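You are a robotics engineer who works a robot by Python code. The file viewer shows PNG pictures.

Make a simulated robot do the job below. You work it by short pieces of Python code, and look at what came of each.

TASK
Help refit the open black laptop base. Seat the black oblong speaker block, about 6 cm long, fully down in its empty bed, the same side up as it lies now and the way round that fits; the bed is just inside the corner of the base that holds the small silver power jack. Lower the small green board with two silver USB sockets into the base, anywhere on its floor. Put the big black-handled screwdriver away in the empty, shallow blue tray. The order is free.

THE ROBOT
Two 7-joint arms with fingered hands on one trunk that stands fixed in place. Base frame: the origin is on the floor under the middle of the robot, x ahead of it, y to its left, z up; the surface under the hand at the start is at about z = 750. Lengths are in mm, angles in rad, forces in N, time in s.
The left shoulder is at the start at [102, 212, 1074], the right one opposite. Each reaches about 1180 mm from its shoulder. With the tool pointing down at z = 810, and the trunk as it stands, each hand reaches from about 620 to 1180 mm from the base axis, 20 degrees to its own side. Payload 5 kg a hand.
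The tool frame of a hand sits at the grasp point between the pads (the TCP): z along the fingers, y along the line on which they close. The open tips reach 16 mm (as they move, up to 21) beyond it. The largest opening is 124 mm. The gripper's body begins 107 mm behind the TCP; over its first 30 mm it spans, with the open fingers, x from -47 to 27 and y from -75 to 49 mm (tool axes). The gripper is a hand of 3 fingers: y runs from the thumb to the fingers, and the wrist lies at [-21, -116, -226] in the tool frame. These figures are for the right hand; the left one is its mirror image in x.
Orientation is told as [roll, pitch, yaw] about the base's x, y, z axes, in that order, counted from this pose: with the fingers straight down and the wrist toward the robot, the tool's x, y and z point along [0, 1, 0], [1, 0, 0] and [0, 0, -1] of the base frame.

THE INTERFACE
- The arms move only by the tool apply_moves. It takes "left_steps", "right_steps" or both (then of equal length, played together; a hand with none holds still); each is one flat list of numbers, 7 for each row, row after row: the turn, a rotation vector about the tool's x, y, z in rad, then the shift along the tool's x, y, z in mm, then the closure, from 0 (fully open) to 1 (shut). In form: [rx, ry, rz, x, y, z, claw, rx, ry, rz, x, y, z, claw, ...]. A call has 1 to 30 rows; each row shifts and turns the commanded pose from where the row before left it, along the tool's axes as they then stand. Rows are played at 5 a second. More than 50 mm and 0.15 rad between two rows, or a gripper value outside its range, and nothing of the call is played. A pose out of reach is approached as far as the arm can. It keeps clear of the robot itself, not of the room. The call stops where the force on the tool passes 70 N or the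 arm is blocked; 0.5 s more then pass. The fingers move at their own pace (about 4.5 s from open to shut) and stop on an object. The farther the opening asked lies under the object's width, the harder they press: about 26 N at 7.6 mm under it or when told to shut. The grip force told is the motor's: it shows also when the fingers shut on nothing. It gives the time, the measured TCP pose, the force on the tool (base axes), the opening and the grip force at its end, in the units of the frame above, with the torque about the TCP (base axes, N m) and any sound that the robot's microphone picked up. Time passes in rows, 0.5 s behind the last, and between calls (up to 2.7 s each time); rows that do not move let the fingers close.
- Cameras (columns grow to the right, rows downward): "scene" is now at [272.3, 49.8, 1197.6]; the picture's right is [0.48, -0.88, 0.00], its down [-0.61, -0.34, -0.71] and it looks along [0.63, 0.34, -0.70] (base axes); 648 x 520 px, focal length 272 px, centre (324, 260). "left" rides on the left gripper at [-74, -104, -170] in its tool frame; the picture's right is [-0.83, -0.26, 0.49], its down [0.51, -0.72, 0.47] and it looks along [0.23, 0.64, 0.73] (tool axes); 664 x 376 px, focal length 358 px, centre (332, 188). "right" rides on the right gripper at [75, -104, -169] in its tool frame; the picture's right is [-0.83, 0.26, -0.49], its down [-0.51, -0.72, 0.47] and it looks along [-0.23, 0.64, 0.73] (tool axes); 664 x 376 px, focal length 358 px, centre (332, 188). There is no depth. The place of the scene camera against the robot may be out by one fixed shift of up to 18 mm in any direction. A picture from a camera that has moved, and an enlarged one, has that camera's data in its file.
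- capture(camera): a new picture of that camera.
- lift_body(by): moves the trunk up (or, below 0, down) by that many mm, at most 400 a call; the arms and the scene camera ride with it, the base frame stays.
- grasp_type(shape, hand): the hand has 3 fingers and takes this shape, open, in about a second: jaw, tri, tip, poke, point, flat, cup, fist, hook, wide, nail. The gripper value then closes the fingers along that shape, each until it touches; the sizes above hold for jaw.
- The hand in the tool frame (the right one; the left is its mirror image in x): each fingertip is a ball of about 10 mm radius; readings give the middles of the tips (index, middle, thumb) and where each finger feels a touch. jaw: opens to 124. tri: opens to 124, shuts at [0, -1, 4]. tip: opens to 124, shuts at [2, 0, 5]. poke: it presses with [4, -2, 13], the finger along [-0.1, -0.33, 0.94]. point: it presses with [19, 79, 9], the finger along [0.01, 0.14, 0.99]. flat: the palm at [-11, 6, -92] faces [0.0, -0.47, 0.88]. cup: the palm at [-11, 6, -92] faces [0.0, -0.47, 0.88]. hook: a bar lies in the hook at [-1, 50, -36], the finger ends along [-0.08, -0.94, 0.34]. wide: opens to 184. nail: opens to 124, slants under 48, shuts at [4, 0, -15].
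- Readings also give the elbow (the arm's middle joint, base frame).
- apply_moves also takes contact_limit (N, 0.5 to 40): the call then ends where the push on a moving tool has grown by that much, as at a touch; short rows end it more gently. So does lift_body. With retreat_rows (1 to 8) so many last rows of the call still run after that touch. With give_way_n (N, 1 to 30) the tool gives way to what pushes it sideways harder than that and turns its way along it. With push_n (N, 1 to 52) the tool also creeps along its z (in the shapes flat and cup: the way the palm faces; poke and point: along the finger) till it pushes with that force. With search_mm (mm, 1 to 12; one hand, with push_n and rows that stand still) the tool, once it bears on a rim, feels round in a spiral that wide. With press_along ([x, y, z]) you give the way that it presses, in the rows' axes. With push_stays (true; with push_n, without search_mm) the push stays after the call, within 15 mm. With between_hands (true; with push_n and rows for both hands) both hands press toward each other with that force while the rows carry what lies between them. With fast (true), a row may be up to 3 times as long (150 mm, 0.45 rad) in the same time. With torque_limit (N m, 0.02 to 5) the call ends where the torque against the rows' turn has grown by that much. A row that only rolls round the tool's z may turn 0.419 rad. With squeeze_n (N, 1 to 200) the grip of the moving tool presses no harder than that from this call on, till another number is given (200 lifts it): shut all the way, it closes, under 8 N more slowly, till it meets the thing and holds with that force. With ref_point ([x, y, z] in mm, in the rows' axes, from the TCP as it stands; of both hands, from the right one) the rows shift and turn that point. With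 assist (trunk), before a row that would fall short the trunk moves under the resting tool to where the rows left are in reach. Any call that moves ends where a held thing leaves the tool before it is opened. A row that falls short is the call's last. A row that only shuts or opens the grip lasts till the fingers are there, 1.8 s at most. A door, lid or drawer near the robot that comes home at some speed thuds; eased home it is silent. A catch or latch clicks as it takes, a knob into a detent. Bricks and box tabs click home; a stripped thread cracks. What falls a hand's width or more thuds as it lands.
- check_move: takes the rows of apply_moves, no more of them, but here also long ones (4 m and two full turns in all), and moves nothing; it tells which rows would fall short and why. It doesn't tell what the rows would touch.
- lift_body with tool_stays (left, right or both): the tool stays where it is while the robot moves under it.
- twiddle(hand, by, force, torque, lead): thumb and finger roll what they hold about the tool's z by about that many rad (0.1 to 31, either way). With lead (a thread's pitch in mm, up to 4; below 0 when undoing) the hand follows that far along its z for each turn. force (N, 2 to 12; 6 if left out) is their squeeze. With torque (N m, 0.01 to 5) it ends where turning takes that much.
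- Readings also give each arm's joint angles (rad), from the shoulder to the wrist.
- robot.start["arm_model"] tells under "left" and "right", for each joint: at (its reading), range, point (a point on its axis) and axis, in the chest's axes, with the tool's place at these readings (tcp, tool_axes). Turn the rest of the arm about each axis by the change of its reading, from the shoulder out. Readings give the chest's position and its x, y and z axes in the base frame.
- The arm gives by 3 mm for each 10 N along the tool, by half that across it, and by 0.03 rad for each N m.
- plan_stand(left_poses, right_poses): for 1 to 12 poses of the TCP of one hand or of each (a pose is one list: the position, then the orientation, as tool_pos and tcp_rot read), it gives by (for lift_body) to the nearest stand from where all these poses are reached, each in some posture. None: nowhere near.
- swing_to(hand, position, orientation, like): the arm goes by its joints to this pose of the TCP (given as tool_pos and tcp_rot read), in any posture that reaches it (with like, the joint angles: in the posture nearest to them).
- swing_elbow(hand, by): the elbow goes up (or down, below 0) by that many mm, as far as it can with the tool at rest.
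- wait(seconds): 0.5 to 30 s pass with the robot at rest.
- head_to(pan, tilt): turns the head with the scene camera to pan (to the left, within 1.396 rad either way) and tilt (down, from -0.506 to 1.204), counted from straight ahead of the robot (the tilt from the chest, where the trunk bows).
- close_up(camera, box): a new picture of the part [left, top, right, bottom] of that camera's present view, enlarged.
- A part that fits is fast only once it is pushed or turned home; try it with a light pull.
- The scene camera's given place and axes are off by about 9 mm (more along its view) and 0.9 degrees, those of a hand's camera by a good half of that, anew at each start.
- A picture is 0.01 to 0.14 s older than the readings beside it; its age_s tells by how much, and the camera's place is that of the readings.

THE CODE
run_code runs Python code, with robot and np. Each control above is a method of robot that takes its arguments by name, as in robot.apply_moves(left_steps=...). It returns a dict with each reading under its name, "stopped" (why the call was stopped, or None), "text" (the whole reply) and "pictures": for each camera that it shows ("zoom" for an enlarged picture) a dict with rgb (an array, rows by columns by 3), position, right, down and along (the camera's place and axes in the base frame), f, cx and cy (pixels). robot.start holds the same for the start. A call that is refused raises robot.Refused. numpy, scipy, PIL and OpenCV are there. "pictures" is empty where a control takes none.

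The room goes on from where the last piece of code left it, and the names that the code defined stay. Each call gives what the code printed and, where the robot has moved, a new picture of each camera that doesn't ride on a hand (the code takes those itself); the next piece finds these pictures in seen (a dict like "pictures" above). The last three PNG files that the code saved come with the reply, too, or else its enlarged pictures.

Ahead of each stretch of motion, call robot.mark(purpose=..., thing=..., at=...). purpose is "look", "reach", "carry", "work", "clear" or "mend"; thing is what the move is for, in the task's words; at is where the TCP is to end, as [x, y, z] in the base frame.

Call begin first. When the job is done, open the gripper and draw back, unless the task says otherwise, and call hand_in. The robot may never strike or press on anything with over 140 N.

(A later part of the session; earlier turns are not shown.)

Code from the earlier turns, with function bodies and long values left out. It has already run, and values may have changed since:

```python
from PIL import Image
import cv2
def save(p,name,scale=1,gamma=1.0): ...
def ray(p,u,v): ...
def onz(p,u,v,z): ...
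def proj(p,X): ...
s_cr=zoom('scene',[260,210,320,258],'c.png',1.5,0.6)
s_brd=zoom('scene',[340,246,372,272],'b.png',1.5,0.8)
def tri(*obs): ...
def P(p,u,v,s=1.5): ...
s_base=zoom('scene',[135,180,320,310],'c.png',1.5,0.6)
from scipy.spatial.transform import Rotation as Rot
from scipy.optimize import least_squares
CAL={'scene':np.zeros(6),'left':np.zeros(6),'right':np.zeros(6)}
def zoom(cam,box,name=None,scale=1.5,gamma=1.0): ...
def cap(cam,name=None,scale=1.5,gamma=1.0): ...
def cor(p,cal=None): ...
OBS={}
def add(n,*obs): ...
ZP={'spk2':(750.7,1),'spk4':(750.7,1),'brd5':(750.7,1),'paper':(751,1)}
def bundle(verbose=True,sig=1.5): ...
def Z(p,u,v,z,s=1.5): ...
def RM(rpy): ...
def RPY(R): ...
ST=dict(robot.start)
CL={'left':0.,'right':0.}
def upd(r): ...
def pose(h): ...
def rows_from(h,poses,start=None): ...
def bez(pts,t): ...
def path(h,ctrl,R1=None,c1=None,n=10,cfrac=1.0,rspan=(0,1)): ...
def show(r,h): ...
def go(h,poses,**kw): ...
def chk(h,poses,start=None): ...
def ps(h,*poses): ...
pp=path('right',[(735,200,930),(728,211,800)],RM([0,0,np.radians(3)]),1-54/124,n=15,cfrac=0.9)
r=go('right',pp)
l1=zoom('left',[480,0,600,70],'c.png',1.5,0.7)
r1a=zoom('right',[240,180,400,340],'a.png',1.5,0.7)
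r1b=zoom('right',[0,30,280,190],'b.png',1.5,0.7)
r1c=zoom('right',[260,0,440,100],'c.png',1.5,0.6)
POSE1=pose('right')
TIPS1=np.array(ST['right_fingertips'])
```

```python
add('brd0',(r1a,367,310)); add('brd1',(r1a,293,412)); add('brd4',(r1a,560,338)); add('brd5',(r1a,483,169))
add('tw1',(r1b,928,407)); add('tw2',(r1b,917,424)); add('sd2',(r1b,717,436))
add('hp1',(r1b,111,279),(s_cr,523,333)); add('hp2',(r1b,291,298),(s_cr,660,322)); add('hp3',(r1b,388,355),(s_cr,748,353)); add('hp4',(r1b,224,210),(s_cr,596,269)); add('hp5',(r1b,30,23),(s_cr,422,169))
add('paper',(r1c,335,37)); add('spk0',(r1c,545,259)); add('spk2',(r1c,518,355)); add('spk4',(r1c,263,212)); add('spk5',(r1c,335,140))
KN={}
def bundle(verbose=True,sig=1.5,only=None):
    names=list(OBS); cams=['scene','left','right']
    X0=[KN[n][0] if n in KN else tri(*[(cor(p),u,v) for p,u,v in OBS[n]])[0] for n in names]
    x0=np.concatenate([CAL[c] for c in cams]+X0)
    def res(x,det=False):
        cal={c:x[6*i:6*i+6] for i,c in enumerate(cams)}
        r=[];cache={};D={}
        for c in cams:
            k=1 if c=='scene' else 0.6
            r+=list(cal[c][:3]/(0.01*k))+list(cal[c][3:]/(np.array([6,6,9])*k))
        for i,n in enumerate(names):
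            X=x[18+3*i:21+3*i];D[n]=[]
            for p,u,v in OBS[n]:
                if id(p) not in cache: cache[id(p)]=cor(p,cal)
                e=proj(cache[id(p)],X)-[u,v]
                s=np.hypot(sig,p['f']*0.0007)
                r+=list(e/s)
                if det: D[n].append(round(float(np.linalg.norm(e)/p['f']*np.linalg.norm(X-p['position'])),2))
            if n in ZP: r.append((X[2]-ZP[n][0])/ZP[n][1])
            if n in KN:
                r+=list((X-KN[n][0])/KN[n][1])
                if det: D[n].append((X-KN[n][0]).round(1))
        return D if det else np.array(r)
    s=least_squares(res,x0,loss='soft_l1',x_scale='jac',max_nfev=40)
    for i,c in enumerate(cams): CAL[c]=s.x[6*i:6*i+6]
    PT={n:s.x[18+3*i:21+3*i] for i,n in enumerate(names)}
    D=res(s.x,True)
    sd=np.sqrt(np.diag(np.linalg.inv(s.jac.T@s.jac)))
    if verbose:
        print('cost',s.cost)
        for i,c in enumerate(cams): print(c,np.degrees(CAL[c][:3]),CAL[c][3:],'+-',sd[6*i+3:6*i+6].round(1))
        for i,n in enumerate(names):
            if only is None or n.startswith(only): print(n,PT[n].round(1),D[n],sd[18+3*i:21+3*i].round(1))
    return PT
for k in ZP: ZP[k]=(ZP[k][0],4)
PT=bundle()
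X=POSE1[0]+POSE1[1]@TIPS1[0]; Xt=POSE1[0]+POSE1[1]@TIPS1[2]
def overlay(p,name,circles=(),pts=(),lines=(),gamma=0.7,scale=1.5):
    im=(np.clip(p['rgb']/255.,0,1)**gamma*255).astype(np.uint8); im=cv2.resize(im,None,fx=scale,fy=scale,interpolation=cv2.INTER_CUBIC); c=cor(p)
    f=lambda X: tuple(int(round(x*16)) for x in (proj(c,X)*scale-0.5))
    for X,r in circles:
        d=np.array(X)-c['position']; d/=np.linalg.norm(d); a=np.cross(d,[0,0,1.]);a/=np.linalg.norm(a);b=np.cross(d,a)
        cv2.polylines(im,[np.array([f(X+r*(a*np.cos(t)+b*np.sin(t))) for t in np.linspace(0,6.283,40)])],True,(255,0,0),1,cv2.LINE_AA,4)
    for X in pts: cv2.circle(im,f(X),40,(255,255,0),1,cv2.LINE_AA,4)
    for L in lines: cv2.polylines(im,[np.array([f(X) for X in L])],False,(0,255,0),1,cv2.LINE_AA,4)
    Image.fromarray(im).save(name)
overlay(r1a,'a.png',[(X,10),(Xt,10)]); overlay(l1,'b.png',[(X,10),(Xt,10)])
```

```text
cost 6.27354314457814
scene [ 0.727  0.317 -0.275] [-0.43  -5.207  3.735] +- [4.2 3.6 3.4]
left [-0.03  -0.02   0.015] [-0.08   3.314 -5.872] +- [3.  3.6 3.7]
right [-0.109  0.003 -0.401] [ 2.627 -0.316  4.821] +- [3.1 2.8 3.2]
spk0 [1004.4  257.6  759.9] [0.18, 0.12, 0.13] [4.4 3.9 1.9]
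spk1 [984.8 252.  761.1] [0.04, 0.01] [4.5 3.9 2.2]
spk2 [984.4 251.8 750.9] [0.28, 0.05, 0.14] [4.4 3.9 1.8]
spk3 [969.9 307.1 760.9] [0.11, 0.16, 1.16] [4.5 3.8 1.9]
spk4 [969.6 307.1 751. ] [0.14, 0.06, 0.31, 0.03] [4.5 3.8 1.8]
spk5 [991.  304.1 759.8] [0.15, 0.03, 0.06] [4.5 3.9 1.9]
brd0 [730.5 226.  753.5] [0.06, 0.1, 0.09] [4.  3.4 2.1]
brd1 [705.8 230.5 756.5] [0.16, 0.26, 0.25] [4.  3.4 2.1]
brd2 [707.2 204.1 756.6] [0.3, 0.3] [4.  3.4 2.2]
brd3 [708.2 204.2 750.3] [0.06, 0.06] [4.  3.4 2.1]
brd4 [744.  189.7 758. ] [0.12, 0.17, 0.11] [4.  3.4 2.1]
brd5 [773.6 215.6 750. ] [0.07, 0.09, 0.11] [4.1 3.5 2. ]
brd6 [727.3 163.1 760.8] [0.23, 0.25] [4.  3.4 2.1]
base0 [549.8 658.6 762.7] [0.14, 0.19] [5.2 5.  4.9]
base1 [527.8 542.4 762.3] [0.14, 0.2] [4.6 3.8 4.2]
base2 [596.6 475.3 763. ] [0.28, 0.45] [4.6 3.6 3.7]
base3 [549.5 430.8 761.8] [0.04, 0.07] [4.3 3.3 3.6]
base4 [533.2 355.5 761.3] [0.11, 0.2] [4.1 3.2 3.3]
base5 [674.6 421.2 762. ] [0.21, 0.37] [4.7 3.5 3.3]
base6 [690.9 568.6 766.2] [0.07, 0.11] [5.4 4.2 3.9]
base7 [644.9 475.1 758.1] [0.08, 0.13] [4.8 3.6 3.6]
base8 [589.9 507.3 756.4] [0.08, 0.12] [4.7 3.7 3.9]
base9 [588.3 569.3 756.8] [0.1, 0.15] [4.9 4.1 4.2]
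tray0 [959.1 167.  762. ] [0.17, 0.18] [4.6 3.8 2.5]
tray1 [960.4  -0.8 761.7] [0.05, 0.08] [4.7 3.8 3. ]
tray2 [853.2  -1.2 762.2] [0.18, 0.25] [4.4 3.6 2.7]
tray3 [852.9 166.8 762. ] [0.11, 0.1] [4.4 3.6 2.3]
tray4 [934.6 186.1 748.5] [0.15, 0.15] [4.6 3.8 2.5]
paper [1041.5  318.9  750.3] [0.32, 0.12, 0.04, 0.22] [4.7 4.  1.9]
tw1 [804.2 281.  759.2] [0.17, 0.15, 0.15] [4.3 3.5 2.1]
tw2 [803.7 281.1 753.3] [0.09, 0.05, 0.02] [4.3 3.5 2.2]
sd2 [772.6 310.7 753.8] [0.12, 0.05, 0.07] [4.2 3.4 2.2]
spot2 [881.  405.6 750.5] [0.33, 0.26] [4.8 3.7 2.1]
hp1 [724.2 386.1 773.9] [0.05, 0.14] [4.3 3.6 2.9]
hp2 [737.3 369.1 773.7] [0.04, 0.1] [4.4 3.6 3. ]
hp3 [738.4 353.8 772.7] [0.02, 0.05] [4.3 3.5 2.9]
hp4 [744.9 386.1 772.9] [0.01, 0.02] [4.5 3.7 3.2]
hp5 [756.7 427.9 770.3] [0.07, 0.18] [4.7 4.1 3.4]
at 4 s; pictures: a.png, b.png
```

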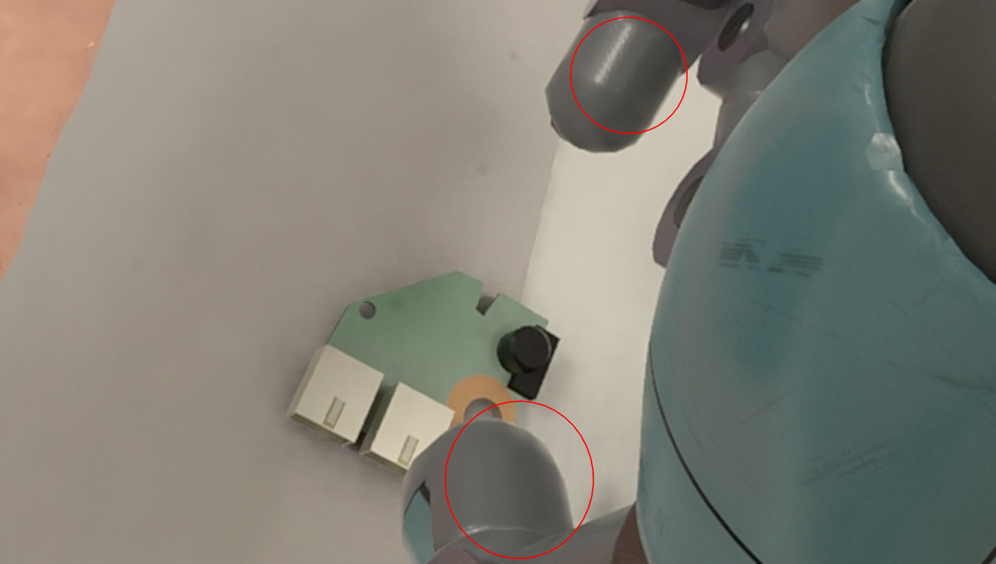

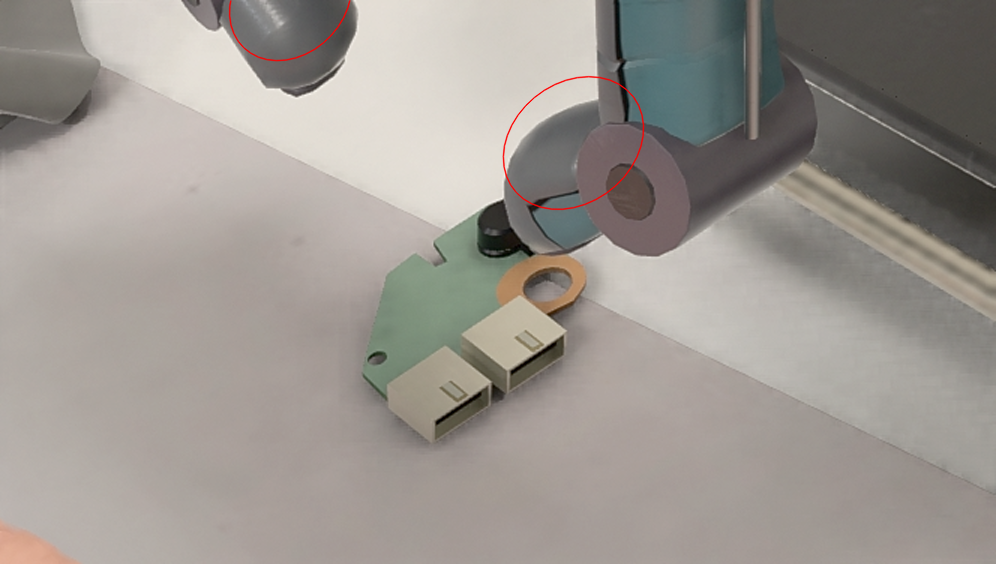

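```python
def T(*obs): return tri(*[(cor(p),u/1.5,v/1.5) for p,u,v in obs])
print(T((r1a,600,97),(l1,295,27)),X); print(T((r1a,474,496),(l1,570,190)),Xt)
add('f1i',(r1a,600,97),(l1,295,27)); KN['f1i']=(X,1.5)
add('f1t',(r1a,474,496),(l1,570,190)); KN['f1t']=(Xt,1.5)
PT=bundle(only=('brd','f1','spk','tray'))
for n,uv in dict(b=(458,271),c=(484,286),d=(500,293),e=(548,320)).items(): print(n,Z(r1a,*uv,PT['brd0'][2]).round(1))
for n,uv in dict(u1=(293,412),u2=(355,443),u3=(370,450)).items(): print(n,Z(r1a,*uv,PT['brd1'][2]).round(1))
```

```text
(array([756.307, 219.042, 811.068]), [0.15, 0.15]) [764.496 215.17  810.339]
(array([689.037, 213.236, 805.299]), [0.13, 0.13]) [691.841 210.432 811.365]
cost 10.82813253932678
scene [ 0.728  0.452 -0.286] [ 2.201 -7.834  3.685] +- [3.6 3.5 2.4]
left [ 0.085  0.043 -0.01 ] [-0.246 -0.36  -4.694] +- [2.7 2.3 2.8]
right [-0.128  0.063 -0.343] [ 6.756 -2.362  6.31 ] +- [1.3 1.5 1.9]
spk0 [1008.4  254.5  761.9] [0.19, 0.13, 0.14] [2.2 1.7 1.8]
spk1 [988.7 248.9 763.1] [0.01, 0.0] [2.3 1.7 2.1]
spk2 [988.4 248.7 752.8] [0.25, 0.05, 0.17] [2.2 1.7 1.7]
spk3 [974.  304.1 762.8] [0.12, 0.16, 1.16] [2.3 1.7 1.8]
spk4 [973.7 304.1 752.8] [0.14, 0.08, 0.31, 0.09] [2.2 1.6 1.7]
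spk5 [995.1 301.  761.7] [0.13, 0.02, 0.05] [2.2 1.7 1.8]
brd0 [734.3 223.3 755.3] [0.04, 0.13, 0.11] [1.7 1.3 1.8]
brd1 [709.6 227.8 758.2] [0.16, 0.24, 0.21] [1.7 1.3 1.8]
brd2 [711.  201.5 758.4] [0.31, 0.31] [1.8 1.3 1.9]
brd3 [711.9 201.5 752.1] [0.07, 0.07] [1.8 1.3 1.8]
brd4 [747.8 186.9 759.9] [0.12, 0.19, 0.16] [1.7 1.3 1.8]
brd5 [777.4 212.8 751.8] [0.08, 0.1, 0.15] [1.8 1.3 1.7]
brd6 [731.  160.4 762.6] [0.22, 0.24] [1.8 1.3 1.8]
tray0 [962.8 163.9 764.2] [0.17, 0.17] [2.6 1.7 2.4]
tray1 [963.8  -3.9 764.1] [0.14, 0.2] [2.8 1.8 2.8]
tray2 [856.7  -4.2 764.4] [0.11, 0.15] [2.2 1.5 2.5]
tray3 [856.7 163.9 763.9] [0.13, 0.12] [2.2 1.5 2.2]
tray4 [938.4 183.  750.5] [0.15, 0.15] [2.5 1.6 2.3]
f1i [762.8 215.  810.1] [0.34, 0.57, array([-1.7, -0.2, -0.2])] [1.8 1.2 1.3]
f1t [692.2 211.  808.1] [0.15, 0.52, array([ 0.4,  0.6, -3.2])] [1.4 1.2 2. ]
b [751.2 210.  755.3]
c [751.4 203.8 755.3]
d [752.  200.2 755.3]
e [752.5 188.6 755.3]
u1 [709.5 228.  758.2]
u2 [710.2 215.8 758.2]
u3 [710.4 212.8 758.2]
at 4 s; pictures: none, as the robot has not moved
```

```python
Rb=RM([0,0,np.radians(3)])
robot.mark(purpose='reach',thing='small green board with two USB sockets',at=[732.3,204.4,753])
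r=go('right',path('right',[(732.3,204.4,785),(732.3,204.4,764)],Rb,1-50/124,n=5,cfrac=0.2))
r=go('right',[(np.array([732.3,204.4,z]),Rb,CL['right']) for z in np.arange(762,743,-2.)],contact_limit=3)
r2=zoom('right',[240,180,400,340],'a.png',1.5,0.7)
l2=zoom('left',[480,0,600,70],'b.png',1.5,0.7)
```

```text
t 5.9 stopped: None
   right_tool_pos: [731.9, 204.7, 763.0]
   right_tcp_rot: [0.001, 0.0, 0.054]
   right_ft_force: [0.7, 0.8, 0.3]
   right_torque: [0.04, 0.01, 0.05]
   right_width: 50.2
   right_gripper_force: 0.1
   right_shape: nail
   right_fingertips: [[2.9, 34.6, -12.0], [-13.0, -3.9, -56.8], [2.0, -35.3, -15.3]]
   right_joint angles: [1.892, 0.169, -1.401, 1.73, 0.632, -1.627, 1.389]
   right_elbow: [556.7, -257.9, 928.8]
   right joints allow a turn about the tool's z of: [1.745, -4.014]
   trunk travel left (down, up): [-263.0, 301.0]
   chest position: [84.8, -0.3, 1087.8]
t 8.3 stopped: stopped in row 10 (right hand): the force on the tool changed by as much as was asked; the commanded pose now lies on the row's line, as far along as the tool got
   right_tool_pos: [730.7, 203.8, 750.0]
   right_tcp_rot: [0.001, 0.0, 0.054]
   right_ft_force: [0.7, -0.6, 0.5]
   right_torque: [-0.01, -0.01, -0.03]
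   right_width: 49.6
   right_gripper_force: 0.2
   right_shape: nail
   right_fingertips: [[2.3, 34.5, -13.6], [-13.0, -3.9, -56.8], [2.0, -35.3, -15.3]]
   right_joint angles: [1.873, 0.171, -1.408, 1.726, 0.613, -1.616, 1.389]
   right_elbow: [553.5, -261.5, 923.4]
   right joints allow a turn about the tool's z of: [1.745, -4.014]
   trunk travel left (down, up): [-263.0, 301.0]
   chest position: [84.7, -0.4, 1087.8]
   stopped in row 10 (right hand): the force on the tool changed by as much as was asked; the commanded pose now lies on the row's line, as far along as the tool got
at 8 s; pictures: scene, a.png, b.png
```

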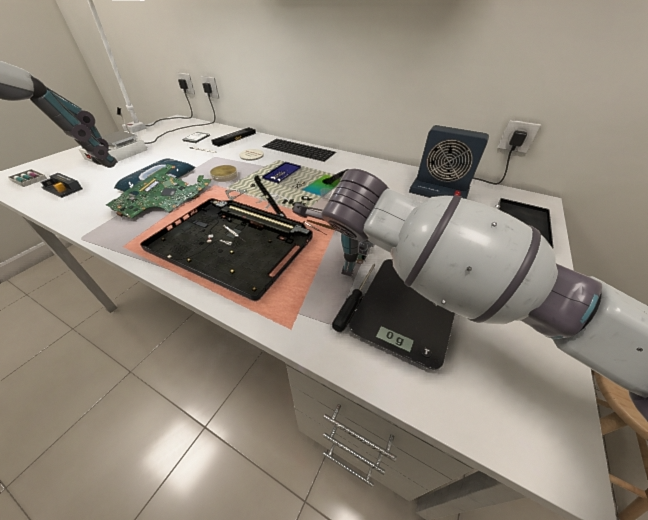

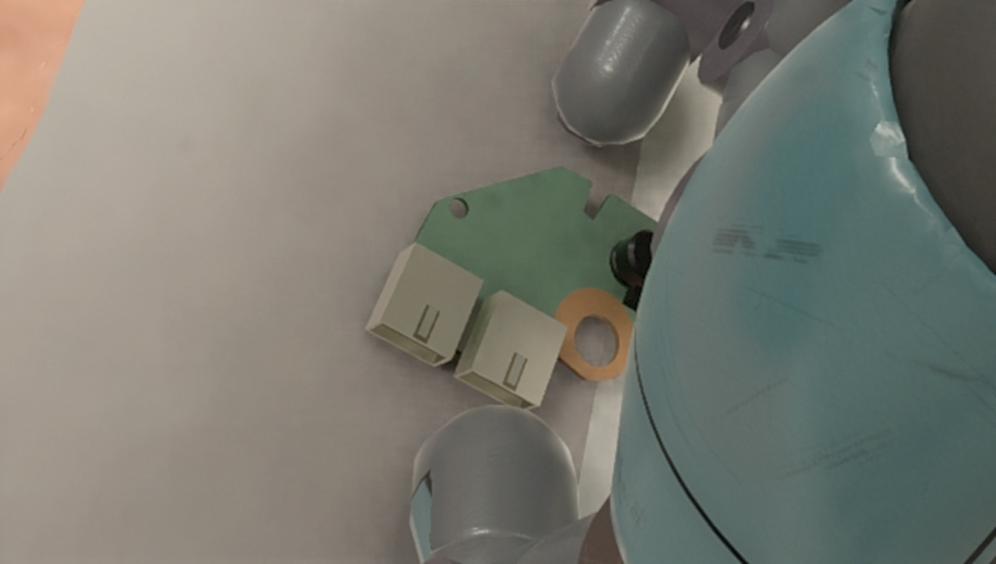

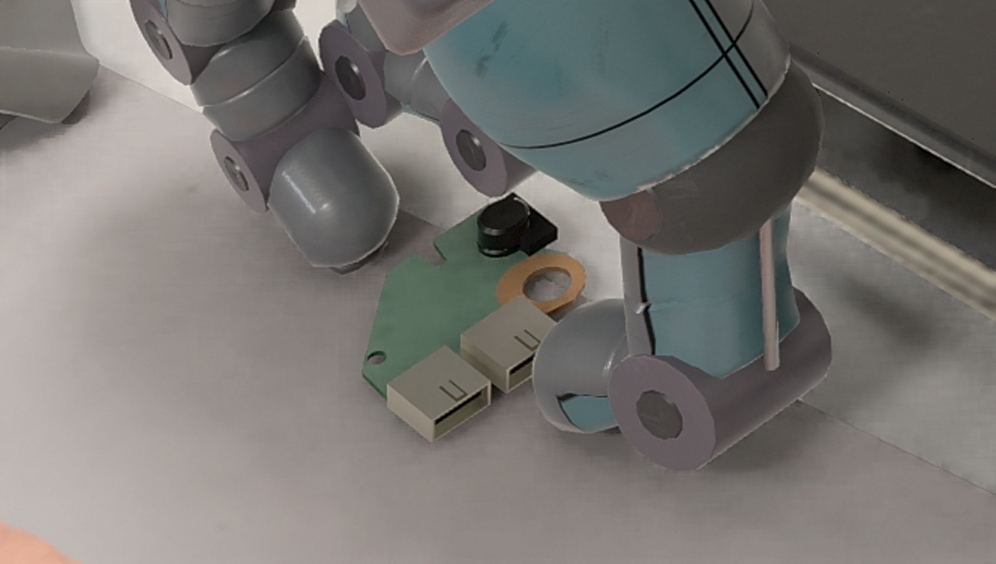

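```python
def still(h,cs,**kw):
    rows=[]
    for c in cs: rows+=[0,0,0,0,0,0,float(c)]
    r=upd(robot.apply_moves(**{h+'_steps':rows},**kw)); CL[h]=cs[-1]; show(r,h); return r
r=still('right',[CL['right'],1,1,1,1],squeeze_n=5,push_n=3)
r2=zoom('right',[240,180,400,340],'a.png',1.5,0.7)
l2=zoom('left',[480,0,600,70],'b.png',1.5,0.7)
```

```text
t 10.9 stopped: None
   right_tool_pos: [730.5, 204.2, 750.2]
   right_tcp_rot: [0.003, -0.002, 0.054]
   right_ft_force: [-2.5, -0.4, 3.4]
   right_mean force: [-0.74, -0.29, 2.16]
   right_torque: [0.09, -0.05, 0.02]
   right_width: 30.7
   right_gripper_force: 4.7
   right_shape: nail
   right_fingertips: [[3.4, 25.1, -14.6], [-13.7, -4.1, -68.0], [3.8, -28.0, -15.9]]
   right_touch: [[2.0, 18.9, -6.7], -, [-0.5, -19.6, -7.0]]
   right_joint angles: [1.871, 0.171, -1.407, 1.726, 0.611, -1.614, 1.389]
   right_elbow: [554.7, -256.5, 921.6]
   right joints allow a turn about the tool's z of: [1.745, -4.014]
   trunk travel left (down, up): [-263.0, 301.0]
   chest position: [85.4, 0.7, 1086.3]
at 11 s; pictures: scene, a.png, b.png
```

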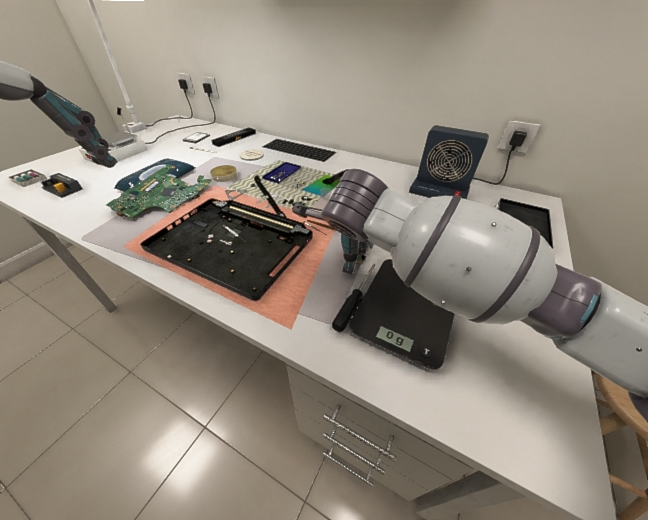

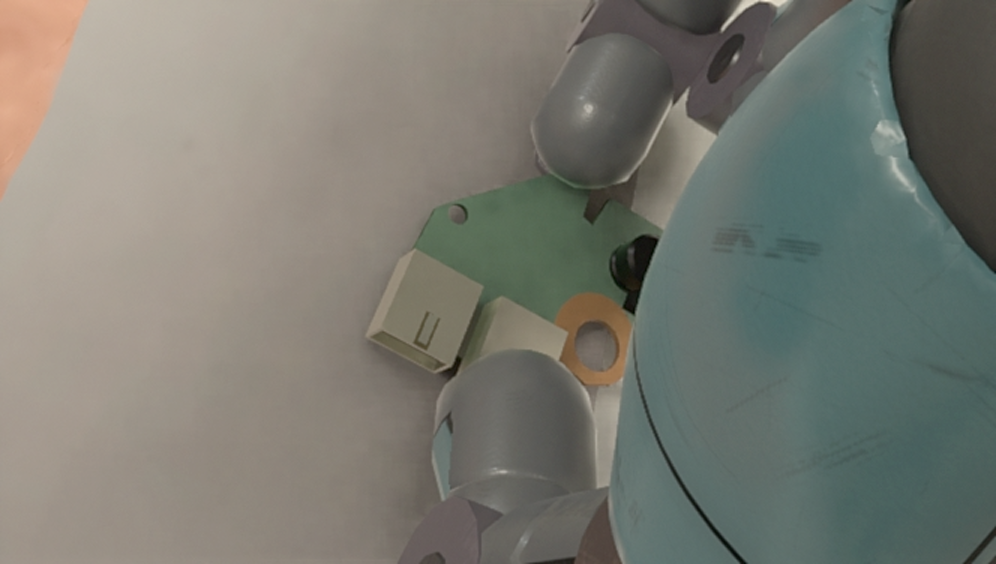

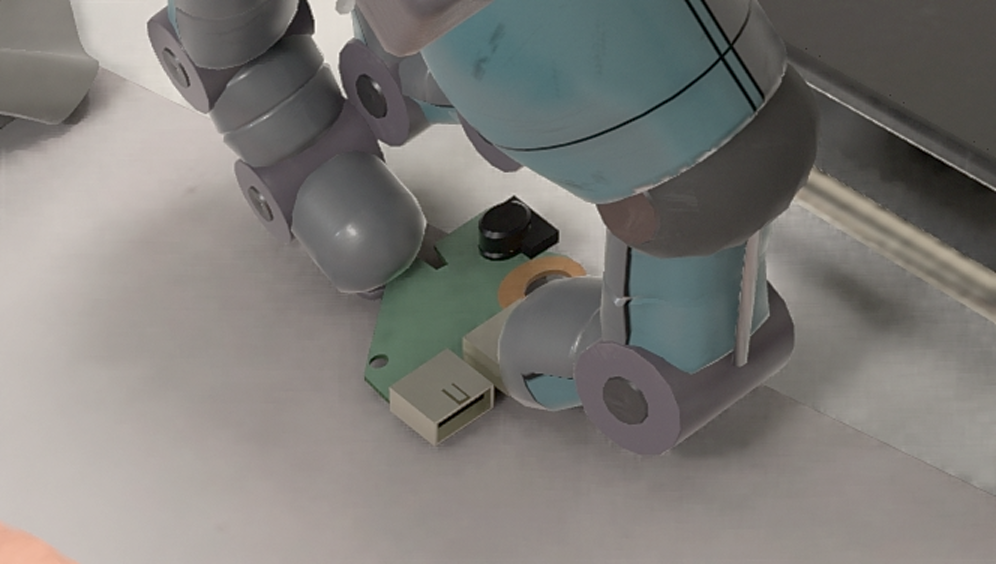

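```python
robot.mark(purpose='carry',thing='small green board with two USB sockets',at=[610,410,758])
p,R=pose('right')
r=go('right',[(p+[0,0,dz],R,1) for dz in (4,11,19,27)])
r2=zoom('right',[240,180,400,340],'a.png',1.5,0.7)
l2=zoom('left',[480,0,600,70],'b.png',1.5,0.7)
# candidate place on the floor
def frame_lines(c,yaw,z,xs,ys):
    Rz=Rot.from_euler('z',yaw).as_matrix()
    return [np.array([c[0],c[1],z])+Rz@[a,b,0] for a,b in [(xs[0],ys[0]),(xs[1],ys[0]),(xs[1],ys[1]),(xs[0],ys[1]),(xs[0],ys[0])]]
print([ (k,PT[k].round(0)) for k in PT if k.startswith('base')])
overlay(s_base,'c.png',lines=[frame_lines((612,412),np.radians(35),758,(-22,22),(-18,25)),frame_lines((612,412),np.radians(35),758,(-68,48),(-14,18))],gamma=0.6)
```

```text
t 12.0 stopped: None
   right_tool_pos: [730.5, 205.4, 774.0]
   right_tcp_rot: [0.001, 0.0, 0.054]
   right_ft_force: [0.1, 0.6, -0.1]
   right_torque: [0.01, -0.01, -0.02]
   right_width: 28.6
   right_gripper_force: 5.3
   right_shape: nail
   right_fingertips: [[4.3, 24.1, -14.7], [-13.5, -3.7, -69.0], [3.4, -27.0, -16.3]]
   right_touch: [[2.6, 18.7, -4.7], -, [-2.1, -18.6, -5.3]]
   right_joint angles: [1.892, 0.168, -1.377, 1.737, 0.635, -1.648, 1.374]
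   right_elbow: [556.3, -253.9, 928.4]
   right joints allow a turn about the tool's z of: [1.745, -4.014]
   trunk travel left (down, up): [-263.0, 301.0]
   chest position: [85.9, 0.9, 1086.2]
[('base0', array([554., 656., 764.])), ('base1', array([532., 540., 764.])), ('base2', array([601., 473., 764.])), ('base3', array([553., 428., 763.])), ('base4', array([537., 353., 763.])), ('base5', array([679., 419., 763.])), ('base6', array([695., 566., 768.])), ('base7', array([649., 472., 760.])), ('base8', array([594., 505., 758.])), ('base9', array([592., 567., 758.]))]
at 12 s; pictures: scene, a.png, b.png, c.png
```

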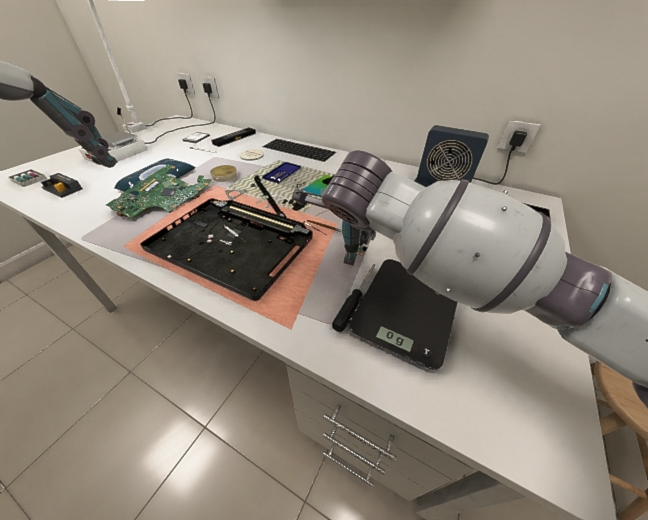

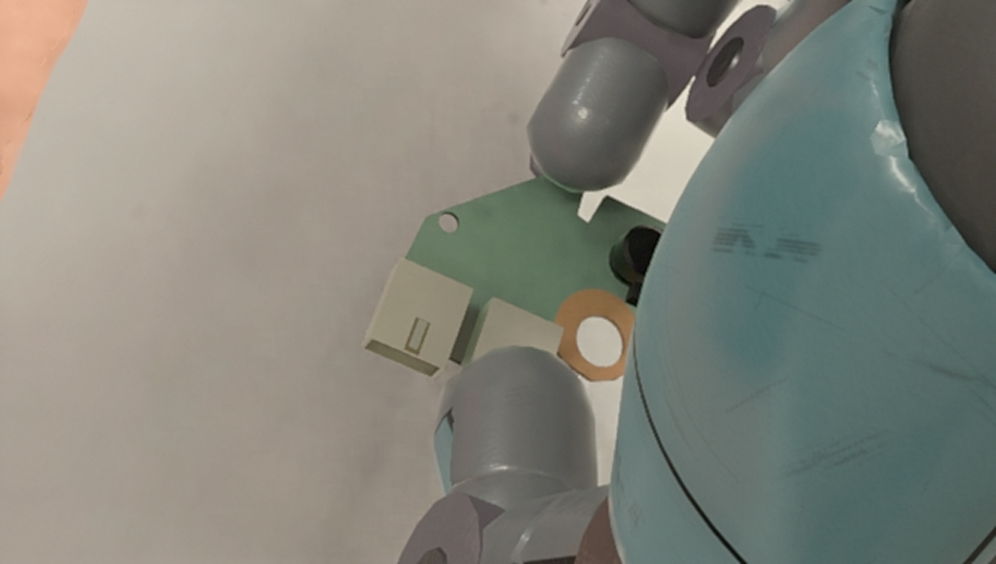

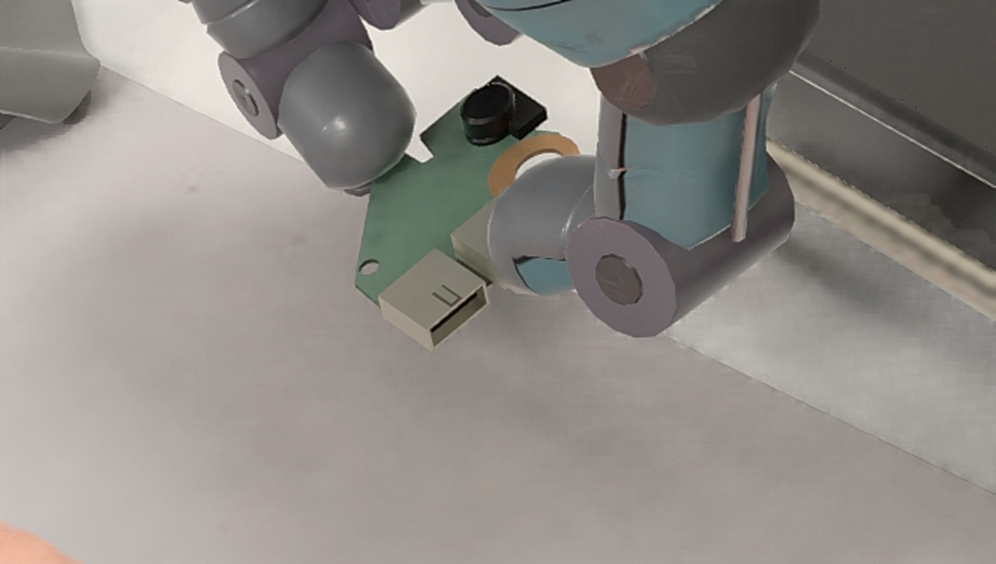

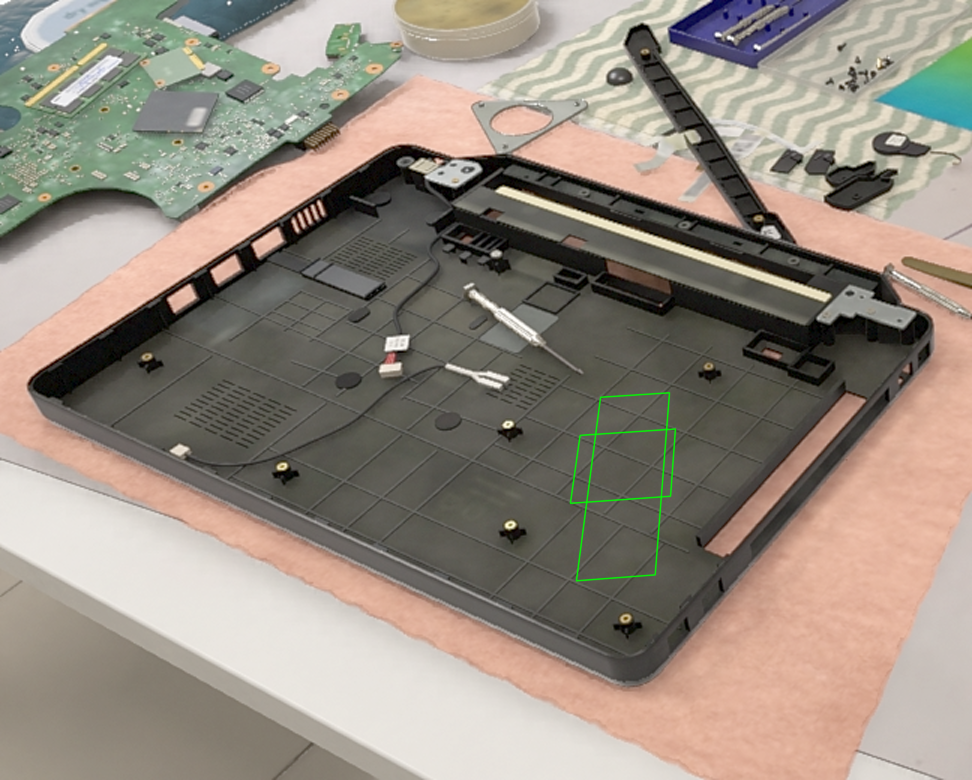

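```python
Rp=RM([0,0,np.radians(35)])
pp=path('right',[(728,210,840),(620,400,840),(612,412,795)],Rp,1,n=14)
chk('right',pp)
r=go('right',pp)
R3=cap('right','a.png',1.5,0.6)
uv=proj(cor(R3),[712,650,762]); print(uv)
r3bed=zoom('right',[uv[0]-55,max(0,uv[1]-32),uv[0]+55,max(0,uv[1]-32)+62],'b.png',1.5,0.5)
```

```text
every row is in reach
right fingertips at the last pose, as now bent (base frame): [[631.0, 429.0, 809.0], [617.0, 399.0, 864.0], [589.0, 399.0, 811.0]]
t 15.0 stopped: stopped in row 14 (right hand): the held thing left the tool; the commanded pose is now the measured one
   right_tool_pos: [614.1, 408.5, 800.0]
   right_tcp_rot: [-0.003, 0.0, 0.598]
   right_ft_force: [0.4, 0.0, 0.6]
   right_torque: [-0.02, 0.03, -0.03]
   right_width: 18.2
   right_gripper_force: 0.1
   right_shape: nail
   right_fingertips: [[5.1, 17.1, -13.6], [-13.3, -6.0, -57.4], [3.8, -21.9, -15.8]]
   right_joint angles: [2.037, -0.129, -1.513, 1.609, 0.81, -1.384, 1.159]
   right_elbow: [566.9, -114.5, 993.9]
   right joints allow a turn about the tool's z of: [1.047, -2.269]
   trunk travel left (down, up): [-263.0, 301.0]
   chest position: [86.1, -0.4, 1084.8]
   stopped in row 14 (right hand): the held thing left the tool; the commanded pose is now the measured one
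[243.479   7.451]
at 16 s; pictures: scene, a.png, b.png
```

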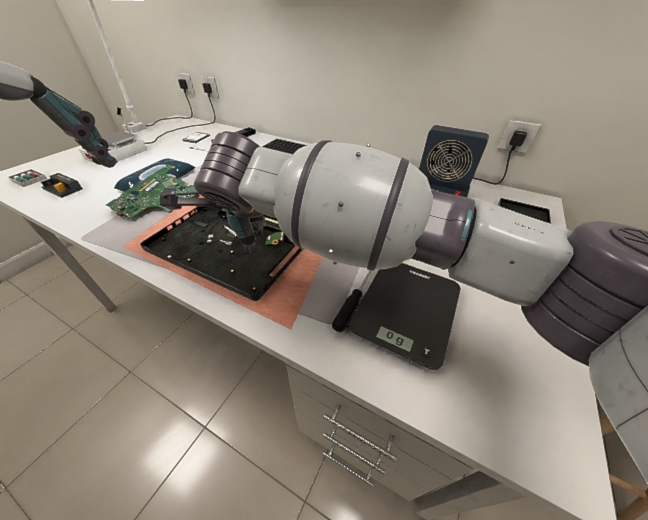

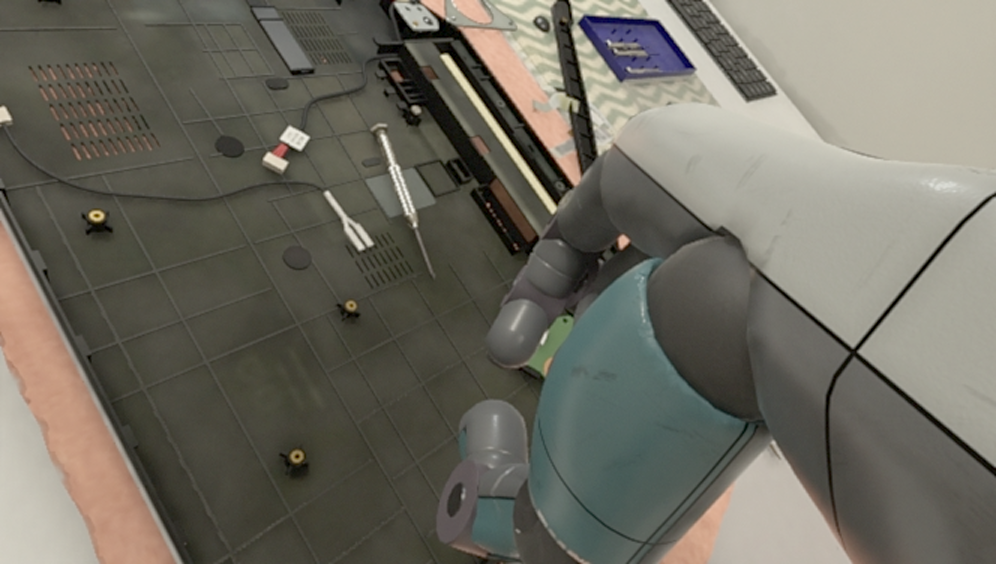

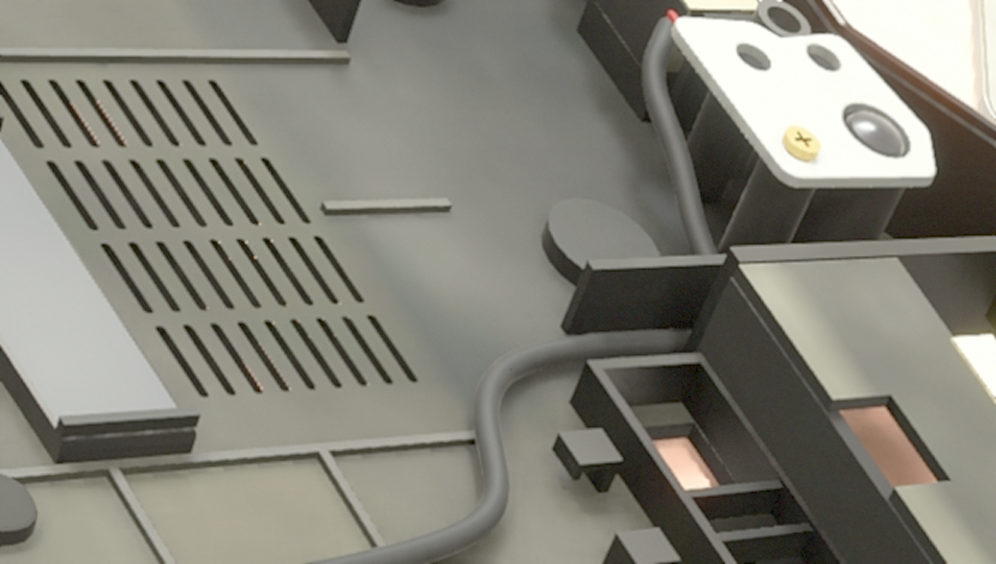

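```python
print(r['text'])
s3=zoom('scene',[252,220,300,258],'a.png',1.5,0.6)
L3=cap('left','b.png',1.5,0.7)
r3b=zoom('right',[310,190,420,270],'c.png',1.5,0.6)
POSE3=pose('right'); TIPS3=np.array(ST['right_fingertips'])
```

```text
time_s: 15.0
left_tool_pos: [405.7, 531.4, 1026.4]
left_tcp_rot: [-0.001, 0.002, 0.0]
left_ft_force: [0.2, -0.1, -0.3]
left_torque: [0.0, -0.01, -0.04]
left_width: 123.7
left_gripper_force: 0.2
left_shape: jaw
left_fingertips: [[-8.8, 71.6, 4.3], [15.4, 71.4, 4.4], [0.9, -72.1, 2.0]]
left_joint angles: [0.208, 1.112, 1.316, 2.337, 1.55, -1.854, 0.332]
left_elbow: [33.6, 657.9, 905.2]
right_tool_pos: [614.1, 408.5, 800.0]
right_tcp_rot: [-0.003, 0.0, 0.598]
right_ft_force: [0.4, 0.0, 0.6]
right_torque: [-0.02, 0.03, -0.03]
right_width: 18.2
right_gripper_force: 0.1
right_shape: nail
right_fingertips: [[5.1, 17.1, -13.6], [-13.3, -6.0, -57.4], [3.8, -21.9, -15.8]]
right_joint angles: [2.037, -0.129, -1.513, 1.609, 0.81, -1.384, 1.159]
right_elbow: [566.9, -114.5, 993.9]
right joints allow a turn about the tool's z of: [1.047, -2.269]
trunk travel left (down, up): [-263.0, 301.0]
chest position: [86.1, -0.4, 1084.8]
chest axes: [[0.8011, 0.0, -0.5985], [0.0, 1.0, 0.0], [0.5985, 0.0, 0.8011]]
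head pan, tilt: [0.503, 0.777]
stopped in row 14 (right hand): the held thing left the tool; the commanded pose is now the measured one
at 16 s; pictures: a.png, b.png, c.png
```

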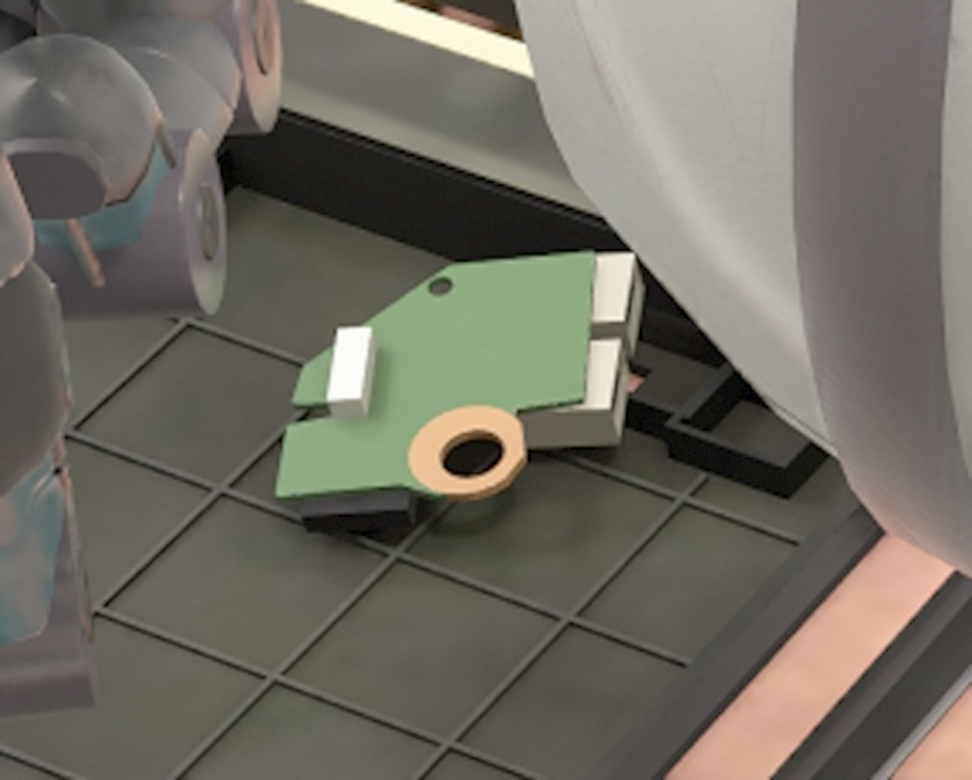

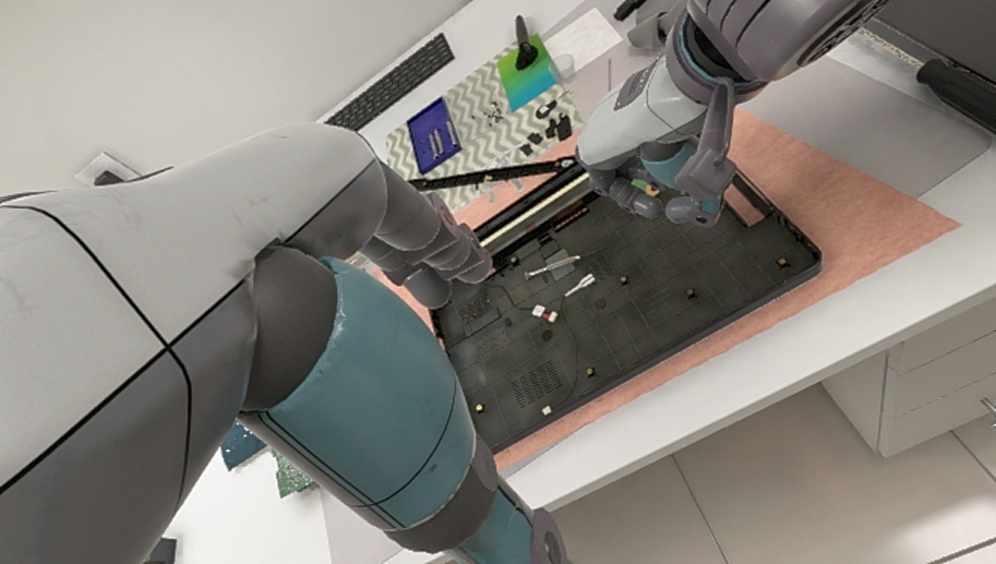

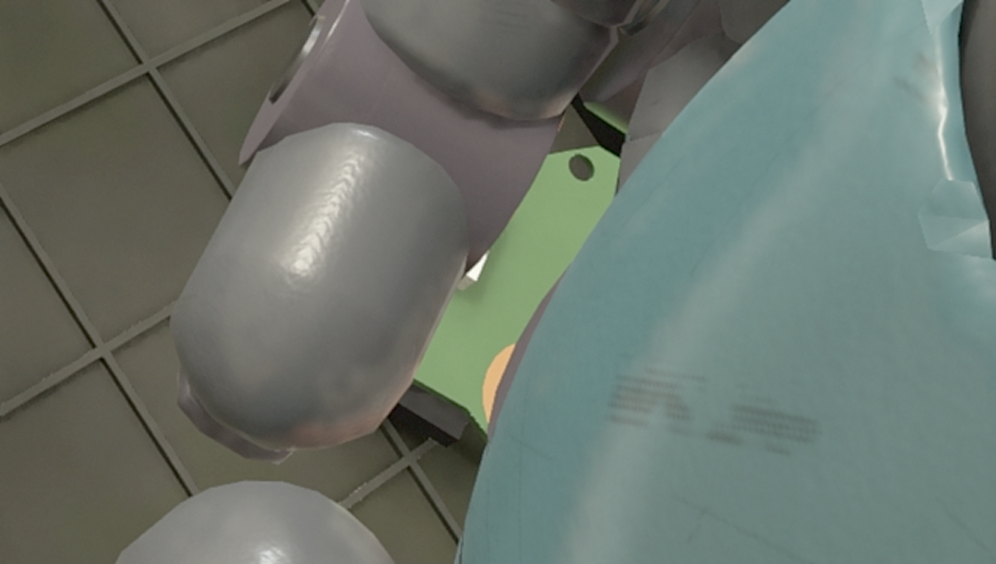

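```python
l3=zoom('left',[395,100,475,150],'a.png',1.5,0.6)
r3c=zoom('right',[0,0,330,190],'b.png',1.5,0.6)
r3d=zoom('right',[0,140,330,330],'c.png',1.5,0.6)
print(T((s3,440,287),(r3b,581,167)))
# board model from the first close view
zb=PT['brd0'][2]
BM={}
for n,uv in dict(hole=(345,313),a=(308,310),b=(525,247),c=(584,262),d=(619,274),e=(724,307),ring=(587,459)).items(): BM[n]=Z(s_brd,*uv,zb+(0.2 if n=='ring' else 0))
for n,uv in dict(u1=(200,427),u2=(308,460),u3=(341,476),u4=(451,511)).items(): BM[n]=Z(s_brd,*uv,PT['brd1'][2])
BM['u4b']=BM['u4']*[1,1,0]+[0,0,PT['brd3'][2]]
BM['u1b']=BM['u1']*[1,1,0]+[0,0,PT['brd3'][2]]
o=np.array([731,207,zb])
ob=[(BM['hole']-[0,0,1.2],s3,440,287),(BM['hole']-[0,0,1.2],r3b,581,167),(BM['a']-[0,0,1.2],s3,452,264),(BM['a']-[0,0,1.2],r3b,598,145),(BM['b']-[0,0,1.2],s3,303,367),(BM['c']-[0,0,1.2],s3,292,404),(BM['d']-[0,0,1.2],s3,287,425),(BM['e']-[0,0,1.2],s3,276,495),(BM['ring']-[0,0,1.6],s3,473,452),(BM['u4b'],s3,612,409),(BM['u4'],s3,621,444),(BM['u1b'],s3,634,253)]
def fit_pose(ob,o,x0):
    f=lambda x: np.concatenate([proj(cor(p),Rot.from_rotvec(x[:3]).apply(M-o)+x[3:])*1.5-[u,v] for M,p,u,v in ob])
    s=least_squares(f,x0); return s.x,np.abs(s.fun).max()
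x,e=fit_pose(ob,o,np.r_[(Rot.from_euler('z',np.radians(120))*Rot.from_euler('x',np.pi)).as_rotvec(),680,410,768])
RB=Rot.from_rotvec(x[:3]); print(x,e); print(RB.as_matrix())
for n in BM: print(n,(RB.apply(BM[n]-o)+x[3:]).round(1))
```

```text
(array([700.483, 422.048, 769.661]), [0.91, 0.91])
[  1.53    2.536   0.222 690.151 412.341 763.039] 15.906084466570519
[[-0.458  0.861  0.222]
 [ 0.886  0.462  0.038]
 [-0.069  0.214 -0.974]]
hole [702.6 422.8 766.3]
a [706.2 423.1 767.1]
b [684.3 433.2 762.5]
c [678.6 431.1 761.1]
d [675.3 429.4 760.3]
e [665.4 424.8 757.9]
ring [680.8 402.2 760.3]
u1 [718.5 402.9 766.1]
u2 [708.4 398.6 763.7]
u3 [705.4 396.5 762.9]
u4 [695.3 391.9 760.4]
u4b [693.9 391.7 766.4]
u1b [717.1 402.7 772.1]
at 16 s; pictures: a.png, b.png, c.png
```

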